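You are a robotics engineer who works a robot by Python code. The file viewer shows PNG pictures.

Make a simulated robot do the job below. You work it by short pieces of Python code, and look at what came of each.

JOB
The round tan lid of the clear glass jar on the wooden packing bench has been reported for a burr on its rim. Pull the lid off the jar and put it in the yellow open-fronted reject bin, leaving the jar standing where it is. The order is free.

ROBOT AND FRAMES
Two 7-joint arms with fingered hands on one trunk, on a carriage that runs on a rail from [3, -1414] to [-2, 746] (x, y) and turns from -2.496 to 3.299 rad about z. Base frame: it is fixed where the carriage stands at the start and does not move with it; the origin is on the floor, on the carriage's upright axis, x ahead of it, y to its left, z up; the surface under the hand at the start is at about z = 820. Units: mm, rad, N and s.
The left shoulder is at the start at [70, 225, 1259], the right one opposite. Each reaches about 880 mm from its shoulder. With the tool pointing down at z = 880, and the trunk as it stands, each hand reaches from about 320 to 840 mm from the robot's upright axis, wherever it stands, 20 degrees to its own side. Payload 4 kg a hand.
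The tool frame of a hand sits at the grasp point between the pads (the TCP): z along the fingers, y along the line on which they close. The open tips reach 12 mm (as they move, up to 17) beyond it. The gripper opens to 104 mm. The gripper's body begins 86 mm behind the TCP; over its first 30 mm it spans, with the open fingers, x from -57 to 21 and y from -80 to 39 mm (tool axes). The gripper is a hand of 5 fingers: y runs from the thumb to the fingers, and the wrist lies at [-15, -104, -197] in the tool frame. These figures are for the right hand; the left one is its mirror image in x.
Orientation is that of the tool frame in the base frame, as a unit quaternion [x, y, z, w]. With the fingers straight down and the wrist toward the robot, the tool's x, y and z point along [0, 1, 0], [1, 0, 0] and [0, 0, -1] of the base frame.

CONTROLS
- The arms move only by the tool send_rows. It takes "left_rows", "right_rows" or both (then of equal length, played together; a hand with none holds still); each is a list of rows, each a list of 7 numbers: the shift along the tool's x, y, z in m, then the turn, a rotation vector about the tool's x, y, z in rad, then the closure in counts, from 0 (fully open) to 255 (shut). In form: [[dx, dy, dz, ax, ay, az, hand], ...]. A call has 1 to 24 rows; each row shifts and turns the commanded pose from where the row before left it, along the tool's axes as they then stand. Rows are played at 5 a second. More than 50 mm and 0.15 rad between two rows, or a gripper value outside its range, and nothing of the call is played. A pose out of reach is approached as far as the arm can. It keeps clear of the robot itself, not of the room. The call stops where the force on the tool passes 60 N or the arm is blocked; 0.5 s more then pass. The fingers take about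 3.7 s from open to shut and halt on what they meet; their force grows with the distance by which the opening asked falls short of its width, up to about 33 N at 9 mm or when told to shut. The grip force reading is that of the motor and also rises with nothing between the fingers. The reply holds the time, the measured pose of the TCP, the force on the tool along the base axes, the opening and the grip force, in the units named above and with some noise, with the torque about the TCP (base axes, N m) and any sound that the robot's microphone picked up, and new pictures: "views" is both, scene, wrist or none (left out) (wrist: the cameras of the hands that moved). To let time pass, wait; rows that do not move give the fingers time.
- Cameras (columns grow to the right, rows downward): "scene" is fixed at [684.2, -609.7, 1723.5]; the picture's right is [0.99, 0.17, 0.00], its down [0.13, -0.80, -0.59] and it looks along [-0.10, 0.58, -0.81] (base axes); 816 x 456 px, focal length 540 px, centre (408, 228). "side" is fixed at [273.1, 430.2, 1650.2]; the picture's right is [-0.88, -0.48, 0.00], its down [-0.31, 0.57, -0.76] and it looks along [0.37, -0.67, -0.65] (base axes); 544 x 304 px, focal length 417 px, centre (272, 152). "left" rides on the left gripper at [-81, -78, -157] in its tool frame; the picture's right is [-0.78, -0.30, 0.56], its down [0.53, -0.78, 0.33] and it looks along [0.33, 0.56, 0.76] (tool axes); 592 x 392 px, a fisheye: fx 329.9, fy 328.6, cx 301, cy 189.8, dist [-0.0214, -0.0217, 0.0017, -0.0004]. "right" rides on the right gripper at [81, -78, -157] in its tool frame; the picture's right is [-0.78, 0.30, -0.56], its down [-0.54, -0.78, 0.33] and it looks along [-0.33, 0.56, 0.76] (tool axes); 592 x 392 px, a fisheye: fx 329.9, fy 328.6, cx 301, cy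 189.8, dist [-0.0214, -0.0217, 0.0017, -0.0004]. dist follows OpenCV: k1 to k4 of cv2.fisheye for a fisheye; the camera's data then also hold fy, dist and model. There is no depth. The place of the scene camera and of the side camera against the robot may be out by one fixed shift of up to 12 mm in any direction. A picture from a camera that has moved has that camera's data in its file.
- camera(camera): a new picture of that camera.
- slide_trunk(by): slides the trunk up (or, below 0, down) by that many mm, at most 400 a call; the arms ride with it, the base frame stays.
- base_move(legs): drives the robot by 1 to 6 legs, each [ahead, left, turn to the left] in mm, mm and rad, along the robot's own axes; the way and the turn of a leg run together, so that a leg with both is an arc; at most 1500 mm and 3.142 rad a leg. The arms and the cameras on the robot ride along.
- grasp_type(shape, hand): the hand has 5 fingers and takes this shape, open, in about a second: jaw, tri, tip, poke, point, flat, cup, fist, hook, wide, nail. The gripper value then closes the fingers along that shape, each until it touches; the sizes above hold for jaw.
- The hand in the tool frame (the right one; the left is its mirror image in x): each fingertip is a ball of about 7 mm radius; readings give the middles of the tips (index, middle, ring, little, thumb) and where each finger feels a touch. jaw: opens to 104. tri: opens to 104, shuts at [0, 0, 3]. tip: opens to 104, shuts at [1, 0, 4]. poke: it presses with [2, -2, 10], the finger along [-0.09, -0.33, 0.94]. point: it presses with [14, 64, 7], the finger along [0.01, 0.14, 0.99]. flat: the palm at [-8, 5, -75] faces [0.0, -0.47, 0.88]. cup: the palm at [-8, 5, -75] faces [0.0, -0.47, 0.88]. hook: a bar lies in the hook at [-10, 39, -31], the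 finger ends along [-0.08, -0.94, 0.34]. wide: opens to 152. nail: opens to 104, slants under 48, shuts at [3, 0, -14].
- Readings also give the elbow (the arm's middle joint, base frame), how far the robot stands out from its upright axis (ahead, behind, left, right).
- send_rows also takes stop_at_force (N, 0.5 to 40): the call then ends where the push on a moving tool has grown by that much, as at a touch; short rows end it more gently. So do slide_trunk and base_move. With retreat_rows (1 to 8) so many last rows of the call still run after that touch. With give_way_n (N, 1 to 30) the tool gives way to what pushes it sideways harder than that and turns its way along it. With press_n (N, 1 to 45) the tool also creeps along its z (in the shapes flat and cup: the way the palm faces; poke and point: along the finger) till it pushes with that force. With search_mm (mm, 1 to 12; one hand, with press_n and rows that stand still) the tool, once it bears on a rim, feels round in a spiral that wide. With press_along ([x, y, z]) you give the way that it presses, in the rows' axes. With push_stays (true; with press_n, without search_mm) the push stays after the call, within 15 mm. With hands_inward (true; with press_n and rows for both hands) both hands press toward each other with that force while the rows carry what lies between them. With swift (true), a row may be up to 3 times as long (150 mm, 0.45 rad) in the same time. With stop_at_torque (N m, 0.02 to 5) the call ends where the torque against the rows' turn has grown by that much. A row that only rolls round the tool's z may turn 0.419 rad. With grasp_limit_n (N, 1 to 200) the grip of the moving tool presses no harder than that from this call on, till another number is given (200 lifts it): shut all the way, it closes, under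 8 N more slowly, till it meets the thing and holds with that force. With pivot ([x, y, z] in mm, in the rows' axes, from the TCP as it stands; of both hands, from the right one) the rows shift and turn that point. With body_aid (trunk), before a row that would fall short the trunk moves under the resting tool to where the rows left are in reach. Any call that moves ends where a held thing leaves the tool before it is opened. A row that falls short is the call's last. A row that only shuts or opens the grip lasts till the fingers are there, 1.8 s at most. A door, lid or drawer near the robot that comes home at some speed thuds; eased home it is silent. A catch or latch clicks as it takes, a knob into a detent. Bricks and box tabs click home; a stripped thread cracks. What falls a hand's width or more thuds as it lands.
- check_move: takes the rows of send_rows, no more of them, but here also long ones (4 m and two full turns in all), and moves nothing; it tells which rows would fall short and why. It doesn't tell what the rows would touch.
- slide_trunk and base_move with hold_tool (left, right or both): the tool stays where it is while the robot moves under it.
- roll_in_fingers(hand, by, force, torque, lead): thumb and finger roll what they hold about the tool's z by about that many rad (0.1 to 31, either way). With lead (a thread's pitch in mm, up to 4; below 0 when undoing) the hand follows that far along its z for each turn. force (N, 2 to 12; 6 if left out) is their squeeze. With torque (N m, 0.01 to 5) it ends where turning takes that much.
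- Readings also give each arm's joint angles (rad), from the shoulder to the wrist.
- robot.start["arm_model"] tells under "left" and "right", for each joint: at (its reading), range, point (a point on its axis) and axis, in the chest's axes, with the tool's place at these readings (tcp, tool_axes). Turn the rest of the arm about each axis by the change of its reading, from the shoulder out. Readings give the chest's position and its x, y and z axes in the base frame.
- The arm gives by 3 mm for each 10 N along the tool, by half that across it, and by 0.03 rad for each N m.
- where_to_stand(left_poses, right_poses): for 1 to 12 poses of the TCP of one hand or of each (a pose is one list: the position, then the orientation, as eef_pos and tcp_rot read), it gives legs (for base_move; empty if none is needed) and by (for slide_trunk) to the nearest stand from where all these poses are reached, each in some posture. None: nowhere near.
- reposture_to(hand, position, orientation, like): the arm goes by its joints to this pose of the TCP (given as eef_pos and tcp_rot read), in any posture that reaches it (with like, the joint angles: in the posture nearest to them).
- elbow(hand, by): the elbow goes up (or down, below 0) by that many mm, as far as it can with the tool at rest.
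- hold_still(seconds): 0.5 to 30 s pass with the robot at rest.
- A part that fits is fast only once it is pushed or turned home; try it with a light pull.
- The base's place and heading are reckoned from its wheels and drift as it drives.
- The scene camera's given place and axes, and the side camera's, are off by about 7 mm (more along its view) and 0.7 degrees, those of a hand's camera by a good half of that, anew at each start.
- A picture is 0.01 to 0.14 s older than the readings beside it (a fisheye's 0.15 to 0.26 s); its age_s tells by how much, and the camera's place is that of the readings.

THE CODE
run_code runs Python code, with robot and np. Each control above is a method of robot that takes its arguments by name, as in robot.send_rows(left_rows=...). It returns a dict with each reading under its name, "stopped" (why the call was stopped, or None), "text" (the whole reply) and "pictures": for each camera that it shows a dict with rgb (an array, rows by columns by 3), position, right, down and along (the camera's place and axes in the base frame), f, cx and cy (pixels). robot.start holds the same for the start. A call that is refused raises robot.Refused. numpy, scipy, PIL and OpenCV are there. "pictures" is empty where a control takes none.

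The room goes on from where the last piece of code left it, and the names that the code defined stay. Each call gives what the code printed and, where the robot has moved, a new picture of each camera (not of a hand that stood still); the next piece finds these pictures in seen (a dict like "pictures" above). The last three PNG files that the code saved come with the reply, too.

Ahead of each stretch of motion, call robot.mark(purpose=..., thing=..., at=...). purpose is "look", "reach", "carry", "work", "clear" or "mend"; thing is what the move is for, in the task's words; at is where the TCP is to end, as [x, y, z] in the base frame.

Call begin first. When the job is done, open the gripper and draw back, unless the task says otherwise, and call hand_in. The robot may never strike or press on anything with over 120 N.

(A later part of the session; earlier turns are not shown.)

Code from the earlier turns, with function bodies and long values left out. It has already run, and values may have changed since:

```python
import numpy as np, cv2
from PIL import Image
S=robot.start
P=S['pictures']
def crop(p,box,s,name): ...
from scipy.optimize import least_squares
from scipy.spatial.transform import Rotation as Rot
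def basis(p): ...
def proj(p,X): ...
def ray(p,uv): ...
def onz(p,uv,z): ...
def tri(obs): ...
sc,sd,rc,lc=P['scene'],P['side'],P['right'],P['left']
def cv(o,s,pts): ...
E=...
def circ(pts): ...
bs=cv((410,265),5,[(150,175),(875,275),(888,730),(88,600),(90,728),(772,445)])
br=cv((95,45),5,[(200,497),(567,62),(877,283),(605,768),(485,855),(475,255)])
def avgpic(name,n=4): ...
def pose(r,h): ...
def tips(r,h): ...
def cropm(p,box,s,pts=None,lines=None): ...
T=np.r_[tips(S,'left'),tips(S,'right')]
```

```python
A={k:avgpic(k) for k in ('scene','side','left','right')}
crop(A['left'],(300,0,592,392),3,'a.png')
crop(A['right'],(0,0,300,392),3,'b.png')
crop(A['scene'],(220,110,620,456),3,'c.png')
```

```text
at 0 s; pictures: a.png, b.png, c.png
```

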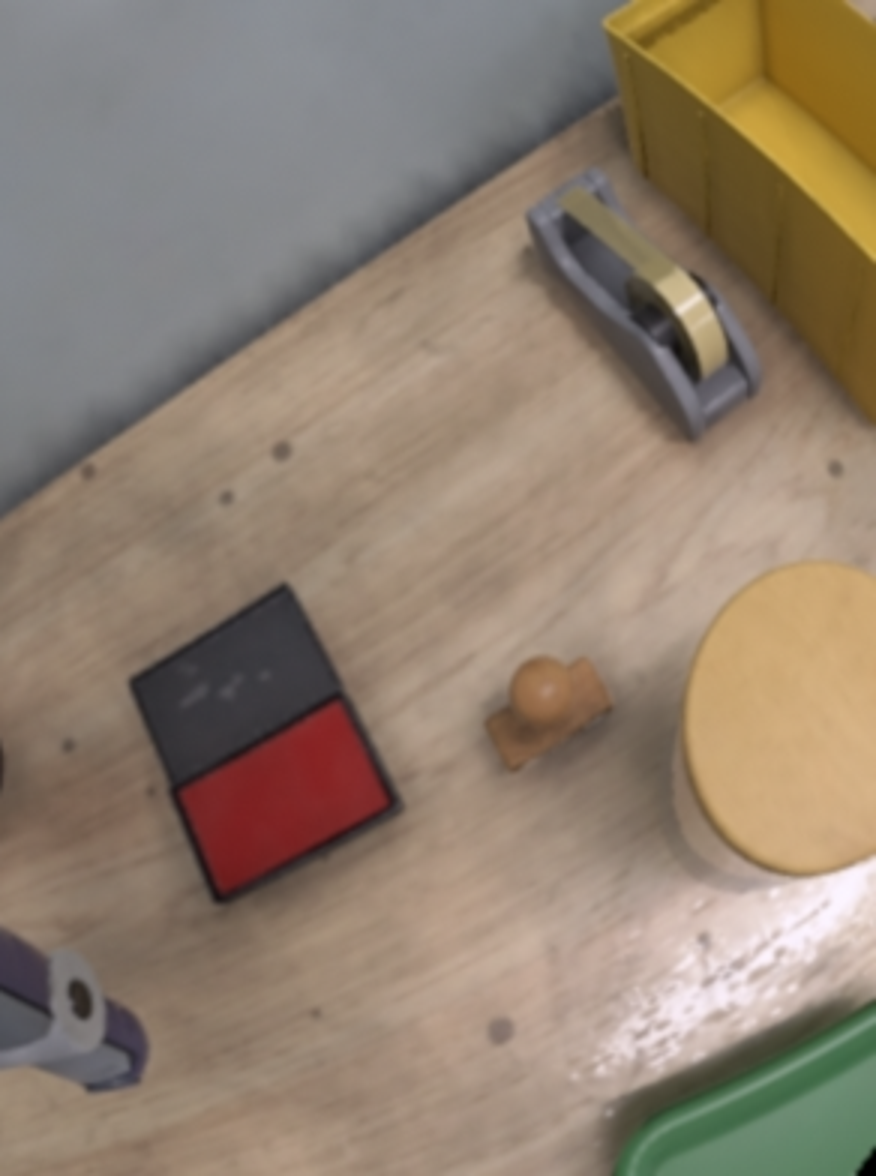

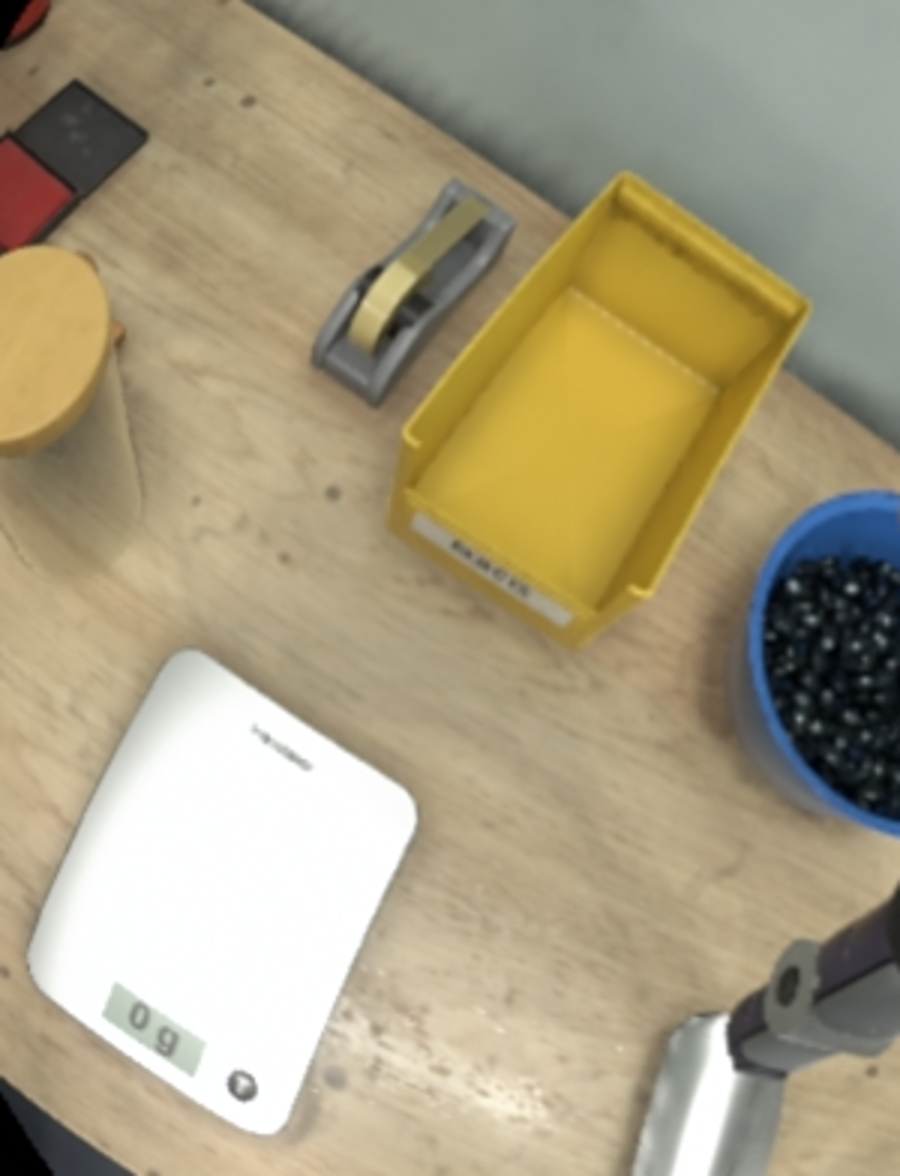

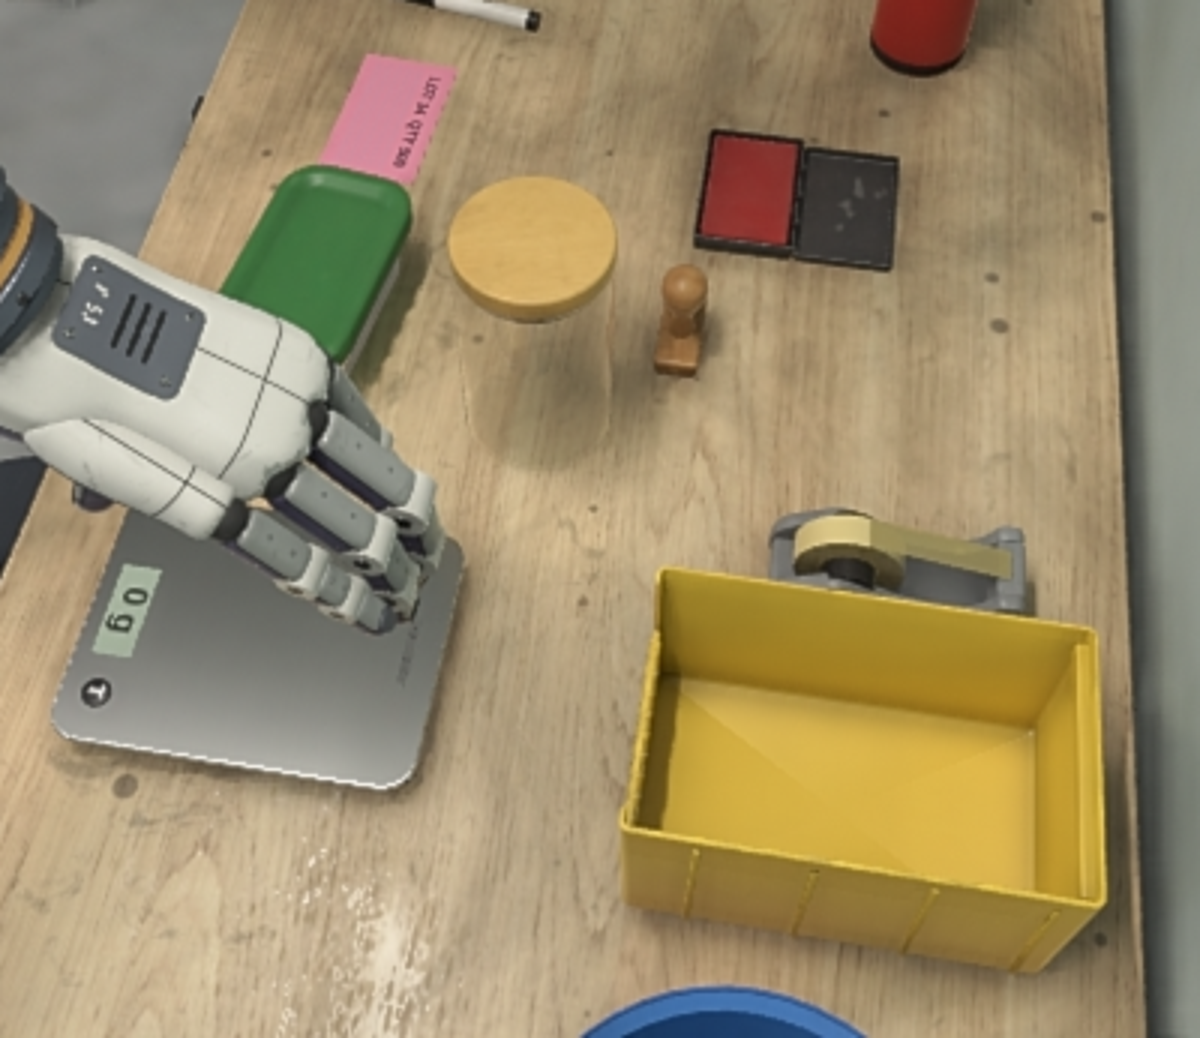

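```python
L_=lambda x,y:('left',(300+x/3,y/3)); R_=lambda x,y:('right',(x/3,y/3)); C_=lambda x,y:('scene',(220+x/3,110+y/3)); D_=lambda x,y:('side',(180+x/4,100+y/4))
V={k:(k,A[k]) for k in A}   # view -> (camera, picture)
LM={ # name: (on table?, obs)
'k1':(1,[L_(281,451),R_(248,101),C_(999,326)]),
'k2':(1,[L_(226,497),R_(209,82),C_(992,277)]),
'k3':(1,[L_(88,471),C_(1098,216)]),
'k4':(1,[L_(68,745),R_(34,71),C_(884,113)]),
'k5':(1,[L_(835,468),R_(333,493)]),
'k6':(1,[L_(316,1013),C_(609,153)]),
'k7':(1,[L_(703,939),C_(478,338)]),
'k8':(1,[R_(196,500),C_(593,509)]),
'k9':(1,[R_(285,558),C_(583,602)]),
'k10':(1,[R_(336,1077),C_(125,786)]),
'T':(0,[R_(242,1085),C_(96,692),D_(815,561)]),
'disp':(0,[R_(154,1029),C_(127,611),D_(786,630)]),
'stamp':(0,[L_(541,688),C_(685,286)]),
'padc':(0,[L_(286,583),R_(149,135),C_(891,268)]),
'padc2':(0,[L_(130,682),R_(76,80),C_(899,156)]),
'binFL':(0,[R_(405,433),C_(660,570),D_(294,334)]),
'binBL':(0,[R_(625,173),C_(1095,630),L_(605,22)]),
'binBR':(0,[R_(810,305),C_(1103,903)]),
'binFR':(0,[R_(648,596),C_(623,826),D_(402,198)]),
'floorBR':(0,[R_(718,391),L_(766,76)]),
'floorBL':(0,[R_(571,288),C_(1033,730)]),
}
def o_(v,o,s,x,y): return (v,(o[0]+x/s,o[1]+y/s))
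sL=lambda x,y:o_('scene',(405,0),8,x,y); dR=lambda x,y:o_('side',(305,15),9,x-720,y); dL=lambda x,y:o_('side',(70,180),9,x,y)
lL=lambda x,y:o_('left',(200,130),4,x,y); rR=lambda x,y:o_('right',(225,130),4,x-680,y)
KN=[(T[4],sL(88,393),1),(T[0],sL(632,470),1),(T[8],o_('scene',(285,250),8,485,522),2),(T[5],dR(824,428),1),(T[9],dR(1303,535),1),
(T[3],dL(205,458),1.5),(T[2],dL(295,465),1.5),(T[1],dL(383,412),1.5),
(T[0],lL(343,180),3),(T[1],lL(270,227),3),(T[2],lL(180,262),3),(T[4],lL(548,878),3),
(T[5],rR(1022,165),3),(T[6],rR(1097,220),3),(T[7],rR(1183,257),3),(T[9],rR(805,862),3)]
HD=[([8,-56,-10],[('left',sL(108,337)),('right',dR(1281,466)),('left',lL(507,812)),('right',rR(831,793))]),
([14,57,-8],[('left',sL(610,425)),('right',dR(838,394)),('left',lL(324,127)),('right',rR(1023,128))]),
([14,50,-30],[('left',sL(579,326)),('right',dR(876,309)),('left',lL(249,97)),('right',rR(1097,97))])]
cams=['scene','side','left','right']
def corr(p,c):
    q=dict(p); B=basis(p); U,_,Vt=np.linalg.svd(B); B=U@Vt
    q['position']=p['position']+c[:3]@B; B2=Rot.from_rotvec(c[3:]).as_matrix()@B
    q['right'],q['down'],q['along']=B2; return q
def solve():
    names=list(LM)
    x0=np.r_[np.zeros(24),820,557,-5,990,50,np.concatenate([h[0] for h in HD]),np.concatenate([tri([(V[v][1],uv) for v,uv in LM[n][1]])[0] for n in names])]
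    def res(x):
        cc={k:x[6*i:6*i+6] for i,k in enumerate(cams)}
        Q={v:corr(p,cc[k]) for v,(k,p) in V.items()}
        r=[]
        for k in cams:
            s=(7,0.009) if k in('scene','side') else (2.5,0.005)
            r+=list(cc[k][:3]/s[0])+list(cc[k][3:]/s[1])
        r.append((x[24]-820)/6)
        for v,pts in E.items():
            for uv in pts:
                X=onz(Q[v],uv,x[27]); mm=np.linalg.norm(X-Q[v]['position'])/Q[v]['f']
                r.append((np.hypot(*(X[:2]-x[25:27]))-x[28])/mm/0.7)
        for X,(v,uv),s in KN: r+=list((proj(Q[v],X)[0]-uv)/s)
        for i,(_,ob) in enumerate(HD):
            t=x[29+3*i:32+3*i]
            for h,(v,uv) in ob:
                p,R=pose(S,h); X=p+R.apply(t*([-1,1,1] if h=='left' else 1))
                r+=list((proj(Q[v],X)[0]-uv)/(1.5 if v in('left','right') else 0.6))
        for i,n in enumerate(names):
            X=x[38+3*i:41+3*i]
            if LM[n][0]: r.append((X[2]-x[24])/0.2)
            for v,uv in LM[n][1]: r+=list((proj(Q[v],X)[0]-uv)/(0.4 if LM[n][0] else 0.7))
        return np.array(r)
    o=least_squares(res,x0,loss='soft_l1',x_scale='jac'); x=o.x
    sdv=np.sqrt(np.diag(np.linalg.inv(o.jac.T@o.jac)))
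    print('rms',np.sqrt(np.mean(o.fun**2)),'max',np.abs(o.fun).max())
    print(x[:24].reshape(4,6)); print('table, lid xyz r',x[24:29],sdv[24:29])
    W={n:x[38+3*i:41+3*i] for i,n in enumerate(names)}
    return {k:x[6*i:6*i+6] for i,k in enumerate(cams)},x[24],x[25:29],W
CC,ZT,LID,W=solve()
for n in W: print(n,W[n])
Q={k:corr(A[k],CC[k]) for k in cams}
print('green corner',tri([(Q['scene'],C_(408,197)[1]),(Q['left'],L_(630,1140)[1])]),tri([(Q['scene'],C_(340,360)[1]),(Q['side'],D_(540,748)[1])]))
```

```text
rms 0.43506629674408864 max 2.168654628634105
[[-6.079  6.464 -0.971 -0.006  0.005 -0.003]
 [ 5.898 -3.069  5.319 -0.008 -0.003  0.004]
 [ 2.068 -1.022  3.452  0.004  0.008  0.003]
 [ 4.043  0.696 -1.437  0.002 -0.002  0.004]]
table, lid xyz r [821.681 553.275 -10.924 999.044  49.602] [2.352 0.901 0.624 1.342 0.247]
k1 [858.766 112.802 821.676]
k2 [853.28  155.693 821.689]
k3 [929.146 226.398 821.688]
k4 [768.628 307.985 821.676]
k5 [ 656.911 -149.327  821.686]
k6 [564.768 232.04  821.675]
k7 [501.873  42.321 821.688]
k8 [602.144 -80.234 821.675]
k9 [ 606.393 -147.99   821.675]
k10 [ 364.636 -309.021  821.688]
T [ 335.463 -263.146  840.279]
disp [ 335.301 -208.353  837.988]
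stamp [641.405  61.308 884.642]
padc [781.37  148.347 827.205]
padc2 [780.635 254.896 828.605]
binFL [ 654.567 -186.246  945.67 ]
binBL [ 885.278 -184.889  945.295]
binBR [ 886.125 -329.544  944.125]
binFR [ 655.3   -330.886  945.966]
floorBR [ 874.262 -321.396  834.266]
floorBL [ 879.203 -191.872  829.177]
green corner (array([442.2, 107.8, 885.5]), [np.float64(0.1), np.float64(0.1)]) (array([425. , -37.7, 885.3]), [np.float64(5.6), np.float64(5.6)])
at 0 s; pictures: none, as the robot has not moved
```

```python
from scipy.special import comb
def bez(C,t):
    C=np.array(C,float); n=len(C)-1
    return sum(comb(n,i)*np.outer(t**i*(1-t)**(n-i),C[i]) for i in range(n+1))
def path(p0,R0,ctrl,R1,n,ease=0.7,rot_end=1.0):
    tt=np.linspace(0,1,400); B=bez([p0]+list(ctrl),tt); s=np.r_[0,np.cumsum(np.linalg.norm(np.diff(B,axis=0),axis=1))]+tt*1e-9; s/=s[-1]
    u=np.arange(1,n+1)/n; u=(1-ease)*u+ease*(3*u**2-2*u**3)
    rv=(R0.inv()*R1).as_rotvec()
    return [(bez([p0]+list(ctrl),np.array([np.interp(a,s,tt)]))[0],R0*Rot.from_rotvec(rv*min(1,a/rot_end))) for a in u]
def torows(p0,R0,ps,g):
    g=np.broadcast_to(g,len(ps)); rows=[]
    for (p,R),gg in zip(ps,g):
        rows.append([*map(float,R0.inv().apply(p-p0)/1000),*map(float,(R0.inv()*R).as_rotvec()),int(gg)]); p0,R0=p,R
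    return rows
def side_R(phi,pitch):
    phi,pitch=np.radians([phi,pitch])
    z=np.array([np.sin(phi)*np.cos(pitch),-np.cos(phi)*np.cos(pitch),-np.sin(pitch)]); y=np.array([np.cos(phi),np.sin(phi),0])
    return Rot.from_matrix(np.c_[np.cross(y,z),y,z])
RD=Rot.from_quat([2**-.5,2**-.5,0,0])
RL=side_R(28,15); zl=RL.as_matrix()[:,2]
GL=np.array([LID[0],LID[1],930.])+2*zl
PL=GL-85*zl
GR=np.array([LID[0],LID[1]+2,LID[2]-5]); PR=GR+[0,0,55]
pl,Rl=pose(S,'left'); pr,Rr=pose(S,'right')
n=16
lp=path(pl,Rl,[PL-45*zl+[0,0,20],PL],RL,n); rp=path(pr,Rr,[PR+[0,-10,90],PR],RD,n)
lrows=torows(pl,Rl,lp,30); rrows=torows(pr,Rr,rp,45)
for rows in (lrows,rrows): print(np.linalg.norm(np.array(rows)[:,:3],axis=1).max(),np.linalg.norm(np.array(rows)[:,3:6],axis=1).max())
HM=np.array([[81,-78,-157,28],[35,-85,-175,15],[-15,-104,-197,62],[-15,-60,-140,45],[-15,-10,-100,40],[-15,25,-80,35],[0,-72,0,9],[5,-55,-55,18],[6,72,0,9],[-11,75,0,9],[-28,75,-4,9],[-43,70,-25,9],[-48,50,-55,10],[-11,70,-40,12],[12,62,-38,10]],float)
def hm(p,R,h): return p+R.apply(HM[:,:3]*([-1,1,1] if h=='left' else 1))
def clear(l,r):
    a=hm(*l,'left'); b=hm(*r,'right')
    d=(np.linalg.norm(a[:,None]-b[None],axis=2)-HM[:,3][:,None]-HM[:,3][None]).min()
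    st=(np.linalg.norm(a-W['stamp'],axis=1)-HM[:,3]-15).min()
    jar=(np.hypot(np.maximum(np.hypot(*(a[:,:2]-LID[:2]).T)-50,0),np.maximum(a[:,2]-999,0))-HM[:,3]).min()
    return np.round([d,st,jar,(a[:,2]-HM[:,3]).min()])
for l,r in list(zip(lp,rp))[5:]+[((GL-40*zl,RL),(PR,RD)),((GL,RL),(GR,RD))]: print(l[0].round(),r[0].round(),clear(l,r))
print(robot.check_move(left_rows=lrows+torows(PL,RL,[(GL,RL)],30),right_rows=rrows+torows(PR,RD,[(GR,RD)],45))['text'])
print(robot.check_move(right_rows=torows(pr,Rr,[(np.array([600,-100,1060.]),RD),(np.array([765,-252,1020.]),RD),(np.array([765,-252,900.]),RD),(np.array([765,-252,840.]),RD)],45))['text'])
```

```text
0.022220007144390444 0.11635042075122491
0.03269292664909909 0.0
[ 571.  140. 1093.] [ 531. -216. 1185.] [ 211.  208.  124. 1079.]
[ 560.  132. 1076.] [ 534. -186. 1175.] [ 191.  190.  108. 1061.]
[ 550.  124. 1058.] [ 538. -156. 1164.] [ 172.  171.   94. 1041.]
[ 540.  116. 1040.] [ 541. -126. 1151.] [ 157.  153.   82. 1020.]
[ 531.  107. 1022.] [ 544.  -97. 1137.] [ 145.  136.   73. 1000.]
[ 524.   98. 1005.] [ 547.  -71. 1123.] [137. 119.  68. 979.]
[518.  89. 989.] [ 549.  -48. 1107.] [132. 104.  65. 958.]
[514.  80. 975.] [ 551.  -30. 1090.] [127.  91.  62. 940.]
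[513.  72. 964.] [ 553.  -18. 1074.] [111.  80.  57. 925.]
[514.  65. 956.] [ 553.  -11. 1059.] [ 99.  71.  51. 914.]
[516.  60. 951.] [ 553.   -9. 1049.] [ 90.  64.  48. 907.]
[536.  21. 940.] [ 553.   -9. 1049.] [ 78.  29.  21. 896.]
[554. -13. 929.] [553.  -9. 994.] [ 21.  19.  -2. 885.]
every row is in reach
left fingertips at the last pose, as now bent (base frame): [[607.0, 11.0, 934.0], [606.0, 15.0, 918.0], [603.0, 22.0, 902.0], [590.0, 41.0, 893.0], [503.0, -42.0, 929.0]]
right fingertips at the last pose, as now bent (base frame): [[611.0, -3.0, 991.0], [612.0, -20.0, 990.0], [612.0, -37.0, 994.0], [610.0, -52.0, 1013.0], [494.0, -9.0, 992.0]]
every row is in reach
right fingertips at the last pose, as now bent (base frame): [[823.0, -246.0, 837.0], [824.0, -263.0, 836.0], [824.0, -280.0, 840.0], [822.0, -295.0, 859.0], [706.0, -252.0, 838.0]]
at 0 s; pictures: scene, side
```

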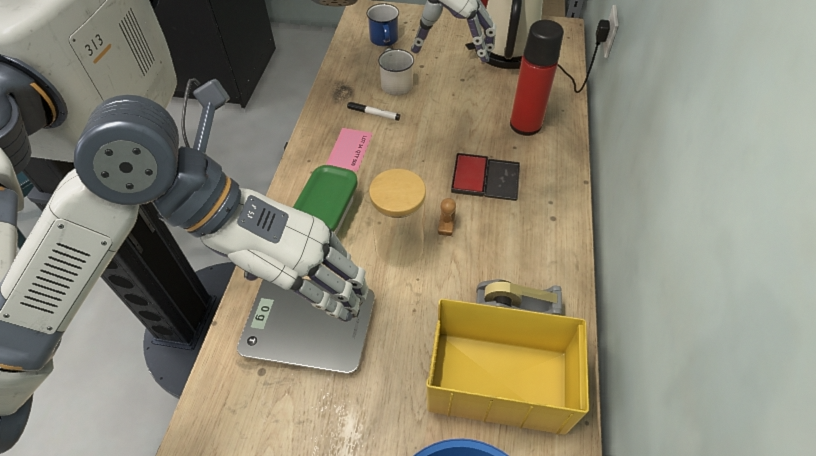

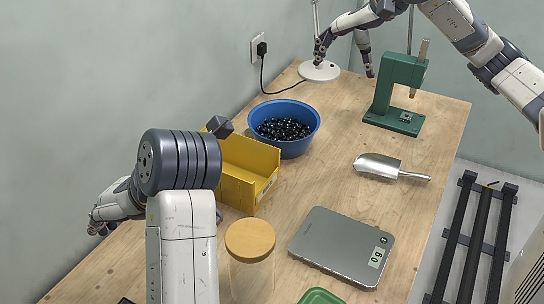

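```python
robot.mark(purpose='reach',thing='clear glass jar (left hand) and its round tan lid (right hand)',at=[float(v) for v in GL])
try:
    r=robot.grasp_type(shape='wide',hand='both')
except robot.Refused as e:
    print('refused',e)
    robot.grasp_type(shape='wide',hand='left'); r=robot.grasp_type(shape='wide',hand='right')
print(r['left_fingertips'],r['right_fingertips'],r['left_shape'],r['right_shape'])
r=robot.send_rows(left_rows=lrows,right_rows=rrows)
print(r['text'])
```

```text
refused no such shape or hand
[[-5.2, 81.4, -15.3], [10.9, 82.7, -13.4], [28.3, 82.9, -17.8], [45.9, 78.2, -37.5], [-0.2, -83.6, -15.3]] [[6.6, 81.6, -13.9], [-11.4, 82.1, -11.8], [-27.9, 81.4, -15.9], [-43.8, 72.4, -32.9], [-0.8, -82.9, -15.8]] wide wide
clock: 5.5
left_eef_pos: [516.9, 59.8, 951.5]
left_tcp_rot: [0.411, 0.679, -0.312, 0.521]
left_contact_force: [-0.5, -0.9, -0.2]
left_torque: [0.02, 0.03, -0.02]
left_grip_width: 133.5
left_finger_force: 0.1
left_shape: wide
left_fingertips: [[-5.9, 72.5, -6.9], [10.3, 73.7, -4.9], [28.0, 74.5, -9.9], [43.6, 68.3, -27.5], [-0.4, -75.5, -6.5]]
left_joint angles: [-0.143, 0.258, -0.323, 2.04, 0.22, -0.45, 1.388]
left_elbow: [38.6, 306.5, 927.7]
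right_eef_pos: [552.9, -8.3, 1049.1]
right_tcp_rot: [0.707, 0.707, 0.0, 0.0]
right_contact_force: [-1.2, 0.1, -0.4]
right_torque: [-0.02, 0.0, 0.01]
right_grip_width: 124.4
right_finger_force: 0.1
right_shape: wide
right_fingertips: [[6.0, 69.1, -2.9], [-11.5, 70.1, -3.3], [-27.8, 70.2, -7.0], [-43.7, 67.4, -26.9], [-0.5, -70.2, -4.2]]
right_joint angles: [1.269, 0.361, -1.265, 1.852, -2.438, 1.688, -1.848]
right_elbow: [381.6, -325.5, 1170.1]
left joints allow a turn about the tool's z of: [5.411, -1.396]
right joints allow a turn about the tool's z of: [5.236, -1.047]
trunk travel left (down, up): [-754.0, 186.0]
robot x, y, heading: [-1.6, 2.7, -0.002]
stands out: [638.0, 228.0, 966.0, 1634.0]
chest position: [0.0, -0.7, 1259.2]
chest axes: [[1.0, 0.0, -0.0001], [0.0, 1.0, 0.0], [0.0001, 0.0, 1.0]]
at 6 s; pictures: scene, right, left, side
```

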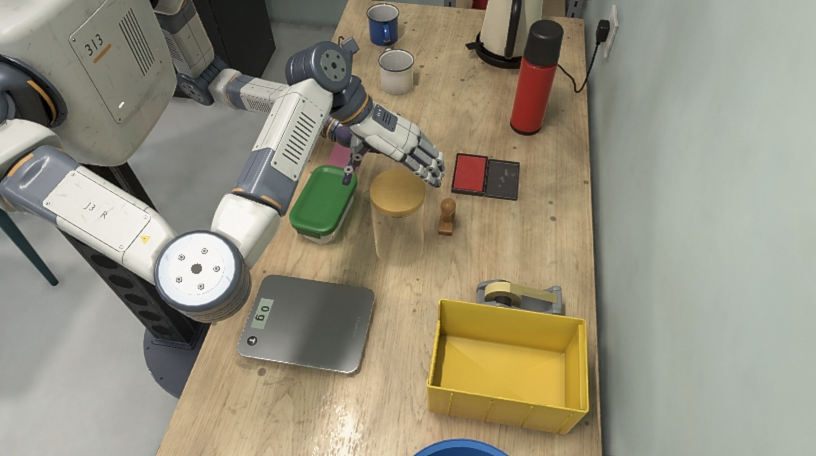

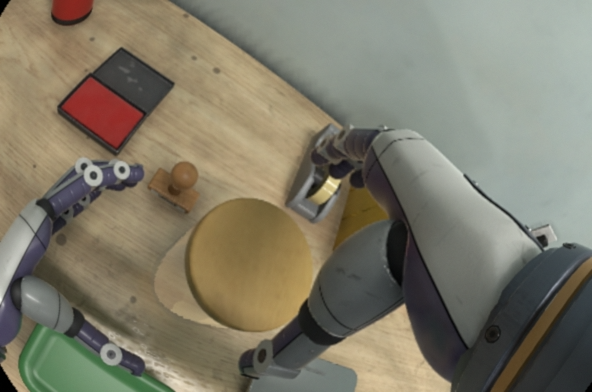

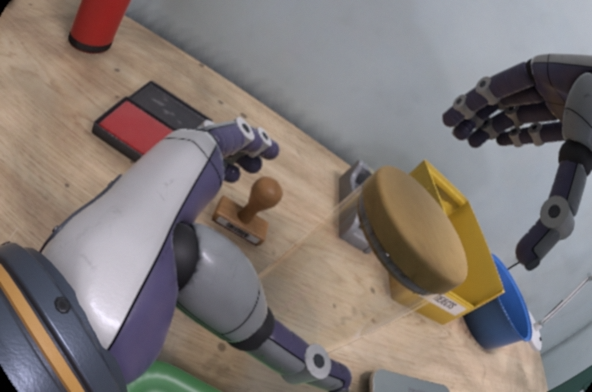

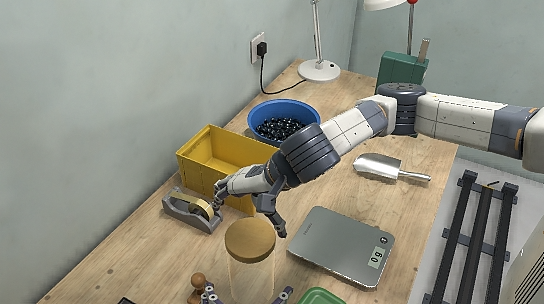

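```python
r1=r
B={k:avgpic(k,3) for k in ('left','right')}
def ring(c,rad,z):
    a=np.linspace(0,2*np.pi,90); return np.c_[c[0]+rad*np.cos(a),c[1]+rad*np.sin(a),np.full(90,z)]
Ls=[ring(LID,LID[3],LID[2]),ring(LID,LID[3],LID[2]-15),ring(LID,LID[3],ZT)]
T1=np.r_[tips(r,'left'),tips(r,'right')]
Image.fromarray(cropm(corr(B['left'],CC['left']),(330,90,570,320),5,T1,Ls)).save('a.png')
Image.fromarray(cropm(corr(B['right'],CC['right']),(100,140,340,392),5,T1,Ls)).save('b.png')
```

```text
at 6 s; pictures: a.png, b.png
```

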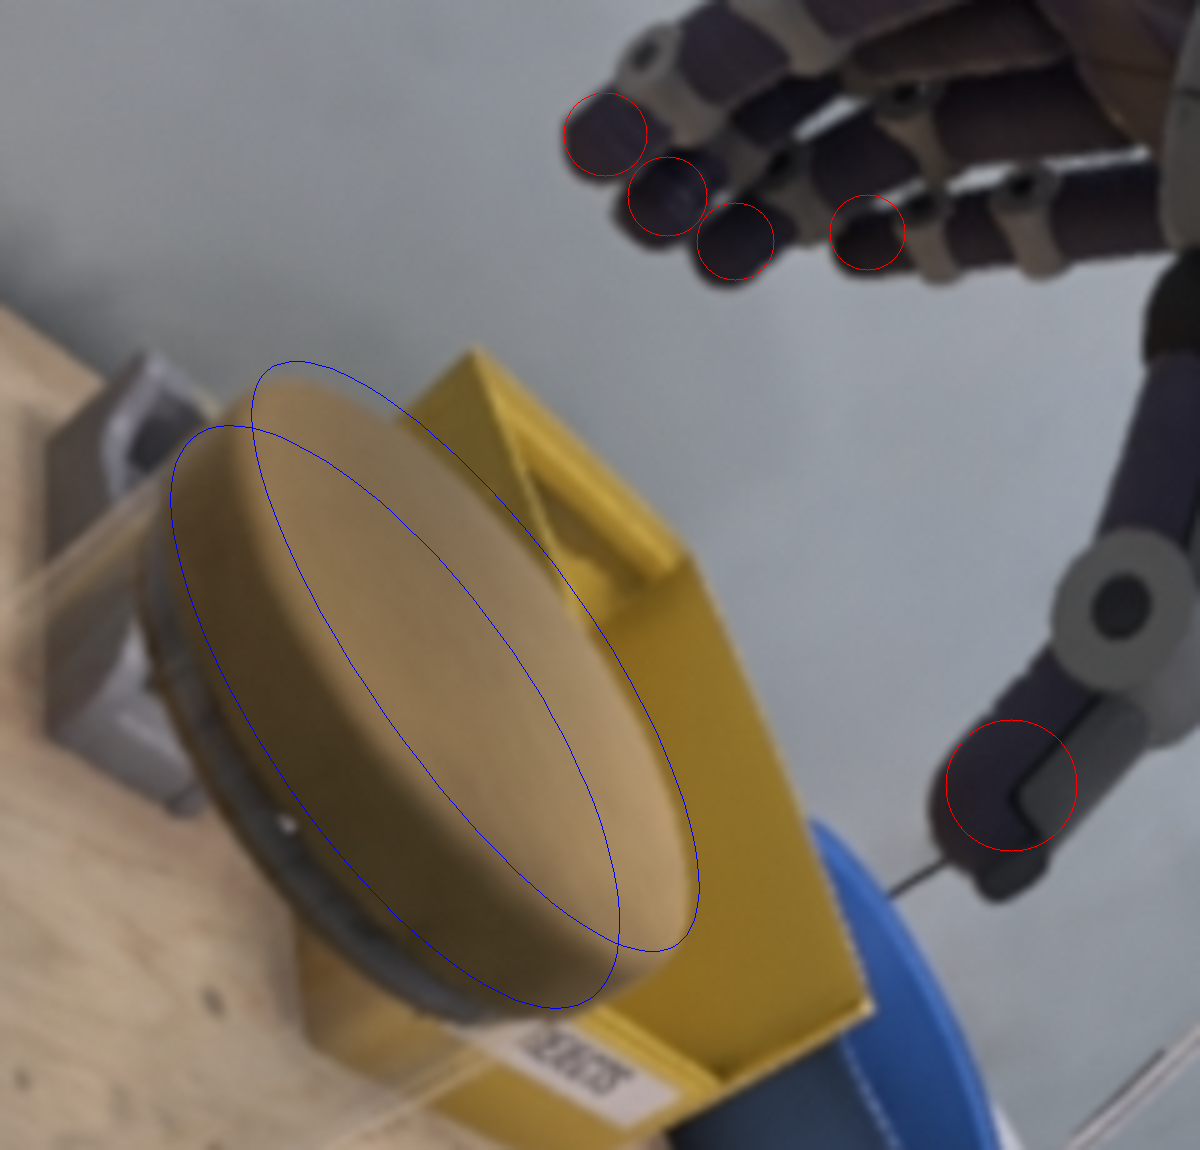

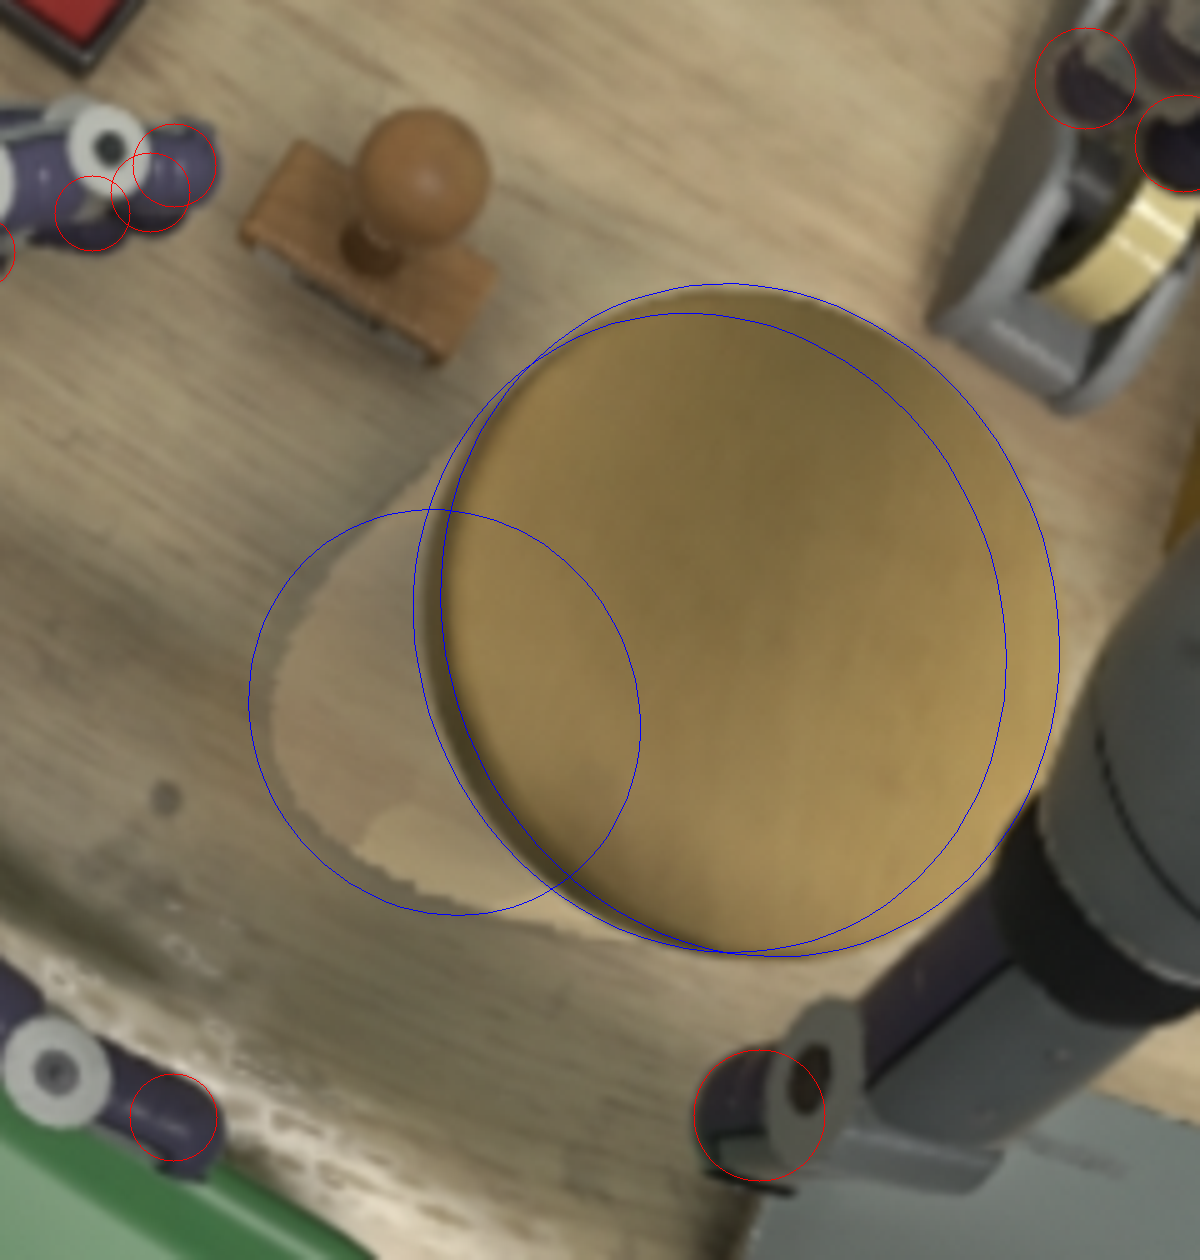

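```python
LC=np.array([552.8,-11.5]); GL=np.r_[LC,930.]+2*zl; GR=np.array([LC[0],LC[1]+3,994.])
qr=corr(B['right'],CC['right']); pl,Rl=pose(r,'left')
off=pl-GL
Ls=[ring(LC,49,z)+off for z in (930,950,970)]
Image.fromarray(cropm(qr,(0,140,220,392),5,None,Ls)).save('a.png')
```

```text
at 6 s; pictures: a.png
```

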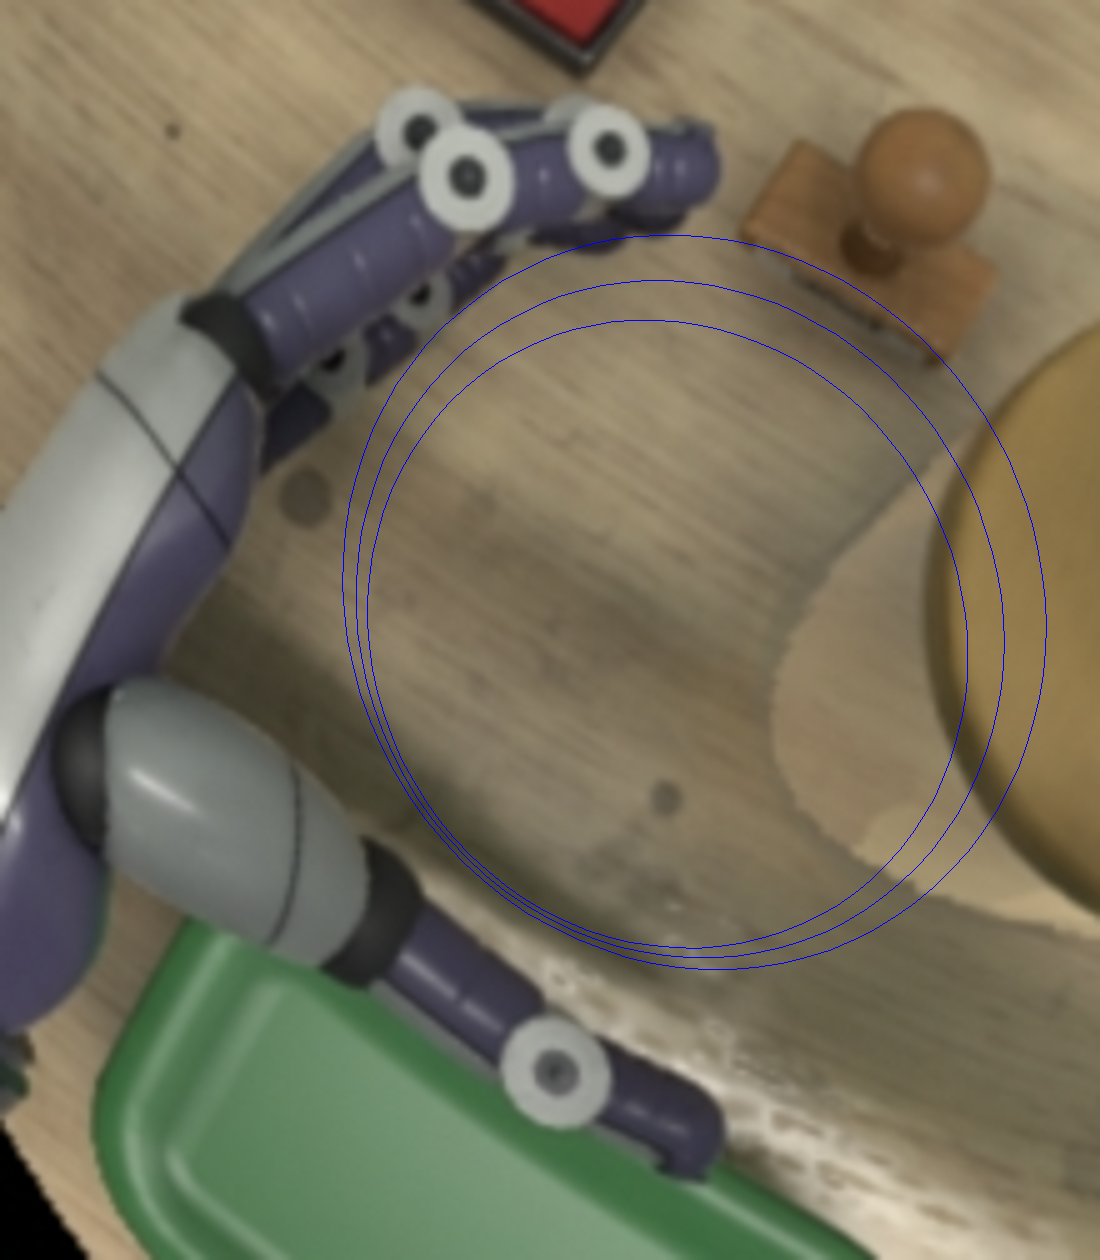

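```python
GL=np.r_[LC,930.]+4*zl
lp=path(PL,RL,[GL],RL,7); rp=path(PR,RD,[GR],RD,7)
lrows=torows(PL,RL,lp,np.linspace(32,52,7))+[[0,0,0,0,0,0,255]]+[[0,0,0,0,0,0,255]]
rrows=torows(PR,RD,rp,np.linspace(45,58,7))+[[0,0,0,0,0,0,58]]*2
robot.mark(purpose='reach',thing='clear glass jar (left hand) and its round tan lid (right hand)',at=[float(v) for v in GL])
r=robot.send_rows(left_rows=lrows,right_rows=rrows)
print(r['text']); print(GL,GR); print(tips(r,'left'),tips(r,'right'))
```

```text
clock: 9.4
left_eef_pos: [553.5, -13.7, 929.2]
left_tcp_rot: [0.412, 0.679, -0.311, 0.521]
left_contact_force: [-1.7, 0.0, 0.5]
left_mean force: [-1.36, 0.07, 0.04]
left_torque: [0.05, -0.05, -0.01]
left_grip_width: 90.6
left_finger_force: 32.6
left_shape: wide
left_fingertips: [[-4.8, 54.4, 2.6], [10.3, 52.1, 4.0], [27.9, 53.0, 0.3], [42.5, 48.0, -14.6], [-0.6, -56.8, 1.9]]
left_touch: [[-6.5, 48.2, -5.5], [10.4, 48.5, 3.3], [27.1, 47.5, 1.0], [41.9, 43.5, -16.6], [-3.3, -46.8, -22.2]]
left_joint angles: [-0.033, 0.033, -0.386, 1.824, 0.093, -0.417, 1.33]
left_elbow: [75.6, 229.0, 917.6]
right_eef_pos: [552.3, -7.9, 993.7]
right_tcp_rot: [0.707, 0.707, 0.0, 0.0]
right_contact_force: [0.6, 0.2, 0.6]
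right_mean force: [0.29, -0.05, 0.02]
right_torque: [0.01, -0.01, 0.0]
right_grip_width: 116.3
right_finger_force: 0.0
right_shape: wide
right_fingertips: [[5.9, 65.3, -0.4], [-11.2, 65.8, -0.5], [-26.5, 67.6, -4.4], [-42.3, 62.9, -23.7], [-0.4, -66.0, -2.0]]
right_joint angles: [1.18, 0.372, -1.326, 1.833, -2.534, 1.604, -1.827]
right_elbow: [372.6, -331.6, 1141.0]
left joints allow a turn about the tool's z of: [5.411, -0.349]
right joints allow a turn about the tool's z of: [5.061, -1.047]
trunk travel left (down, up): [-754.0, 186.0]
robot x, y, heading: [-1.6, 2.7, -0.002]
stands out: [634.0, 228.0, 966.0, 1634.0]
chest position: [-0.4, -0.7, 1258.6]
chest axes: [[1.0, 0.0, 0.0002], [0.0, 1.0, 0.0], [-0.0002, 0.0, 1.0]]
[554.614 -14.911 928.965] [552.8  -8.5 994. ]
[[603.351   8.33  933.527]
 [600.187   9.622 918.574]
 [597.258  17.345 902.573]
 [584.4    31.156 892.369]
 [504.189 -41.959 928.883]] [[ 617.6   -2.   994.1]
 [ 618.1  -19.1  994.2]
 [ 619.9  -34.4  998.1]
 [ 615.2  -50.2 1017.4]
 [ 486.3   -8.3  995.7]]
at 9 s; pictures: scene, right, left, side
```

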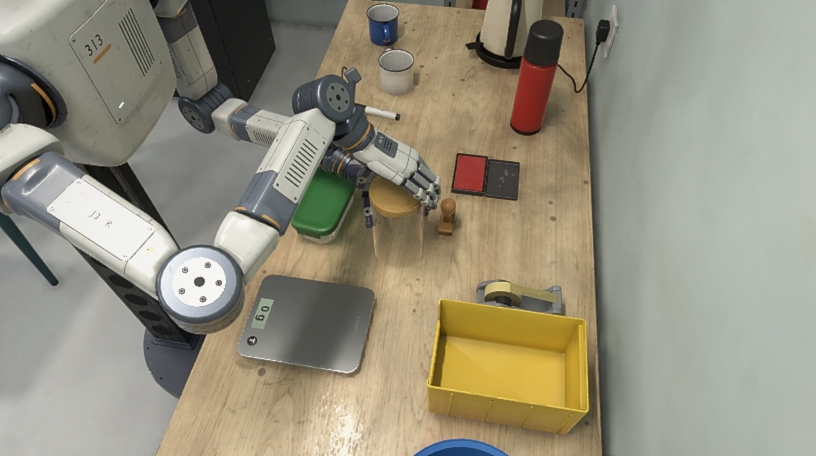

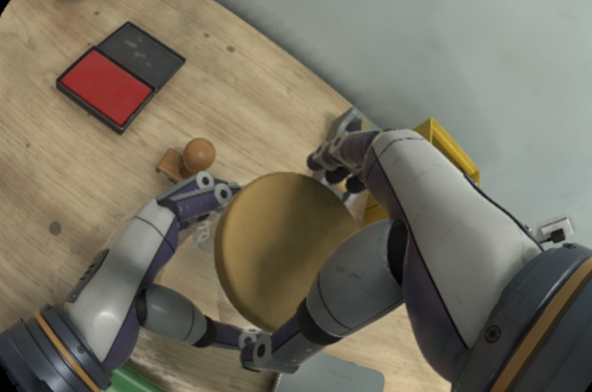

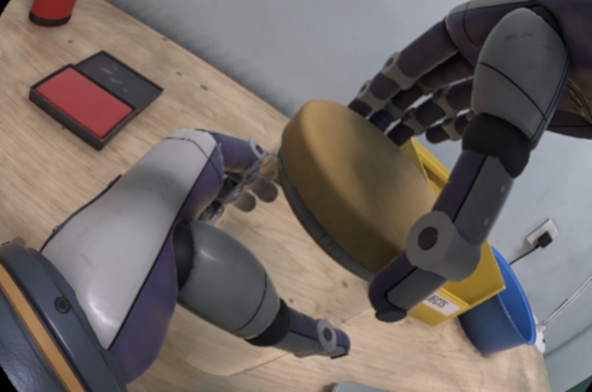

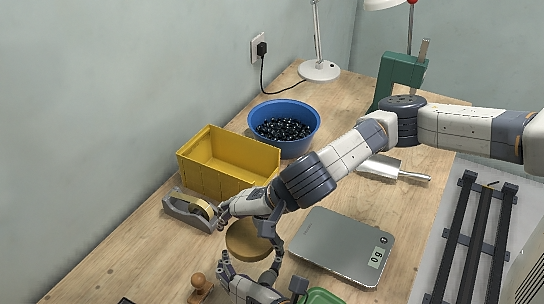

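```python
robot.mark(purpose='reach',thing='round tan lid',at=[float(v) for v in GR])
r=robot.send_rows(right_rows=[[0,0,0,0,0,0,255]]*2)
print(r['text']); print(tips(r,'right'))
B={k:avgpic(k,2) for k in ('left','right')}
Ls=[ring(LC,49,997.5),ring(LC,49,983)]
T1=tips(r,'right')
Image.fromarray(np.hstack([cropm(corr(B['left'],CC['left']),(260,70,480,330),4,T1,Ls),cropm(corr(B['right'],CC['right']),(190,120,390,380),4,T1,Ls)])).save('a.png')
```

```text
clock: 11.0
left_eef_pos: [553.4, -13.7, 929.3]
left_tcp_rot: [0.411, 0.679, -0.311, 0.523]
left_contact_force: [-2.9, -0.4, 0.6]
left_mean force: [-1.47, -0.12, 0.0]
left_torque: [0.0, -0.1, 0.04]
left_grip_width: 98.9
left_finger_force: 32.9
left_shape: wide
left_fingertips: [[-4.8, 54.0, 4.1], [10.3, 52.1, 4.0], [27.2, 53.7, 0.4], [43.1, 48.1, -14.1], [-1.6, -57.7, 2.0]]
left_touch: [[-6.2, 48.8, -6.3], [10.8, 48.8, 3.5], [26.9, 47.5, 1.2], [42.2, 42.1, -15.1], [-1.7, -47.2, -22.5]]
left_joint angles: [-0.035, 0.031, -0.386, 1.822, 0.091, -0.415, 1.33]
left_elbow: [78.3, 228.2, 917.7]
right_eef_pos: [552.1, -7.4, 996.1]
right_tcp_rot: [0.707, 0.707, 0.001, 0.0]
right_contact_force: [-0.2, -0.5, 1.9]
right_mean force: [0.28, 0.27, 1.09]
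right_torque: [0.03, 0.0, -0.04]
right_grip_width: 94.3
right_finger_force: 33.3
right_shape: wide
right_fingertips: [[5.6, 55.0, 4.2], [-11.1, 52.2, 3.8], [-26.0, 50.9, 0.6], [-43.0, 50.6, -15.4], [0.1, -53.7, 2.9]]
right_touch: [[6.7, 48.1, -4.2], [-10.7, 49.2, 3.8], [-24.7, 44.8, -0.3], -, [0.2, -48.3, -4.9]]
right_joint angles: [1.182, 0.372, -1.323, 1.834, -2.532, 1.606, -1.826]
right_elbow: [371.6, -329.0, 1140.2]
right joints allow a turn about the tool's z of: [5.061, -1.047]
trunk travel left (down, up): [-754.0, 186.0]
robot x, y, heading: [-1.6, 2.7, -0.002]
stands out: [627.0, 228.0, 966.0, 1634.0]
chest position: [-0.0, 0.7, 1258.5]
chest axes: [[1.0, 0.0, 0.0006], [0.0, 1.0, 0.0], [-0.0006, 0.0, 1.0]]
[[ 607.106   -1.794  991.986]
 [ 604.305  -18.495  992.358]
 [ 603.001  -33.399  995.535]
 [ 602.678  -50.422 1011.511]
 [ 498.404   -7.296  993.124]]
at 11 s; pictures: scene, right, left, side, a.png
```

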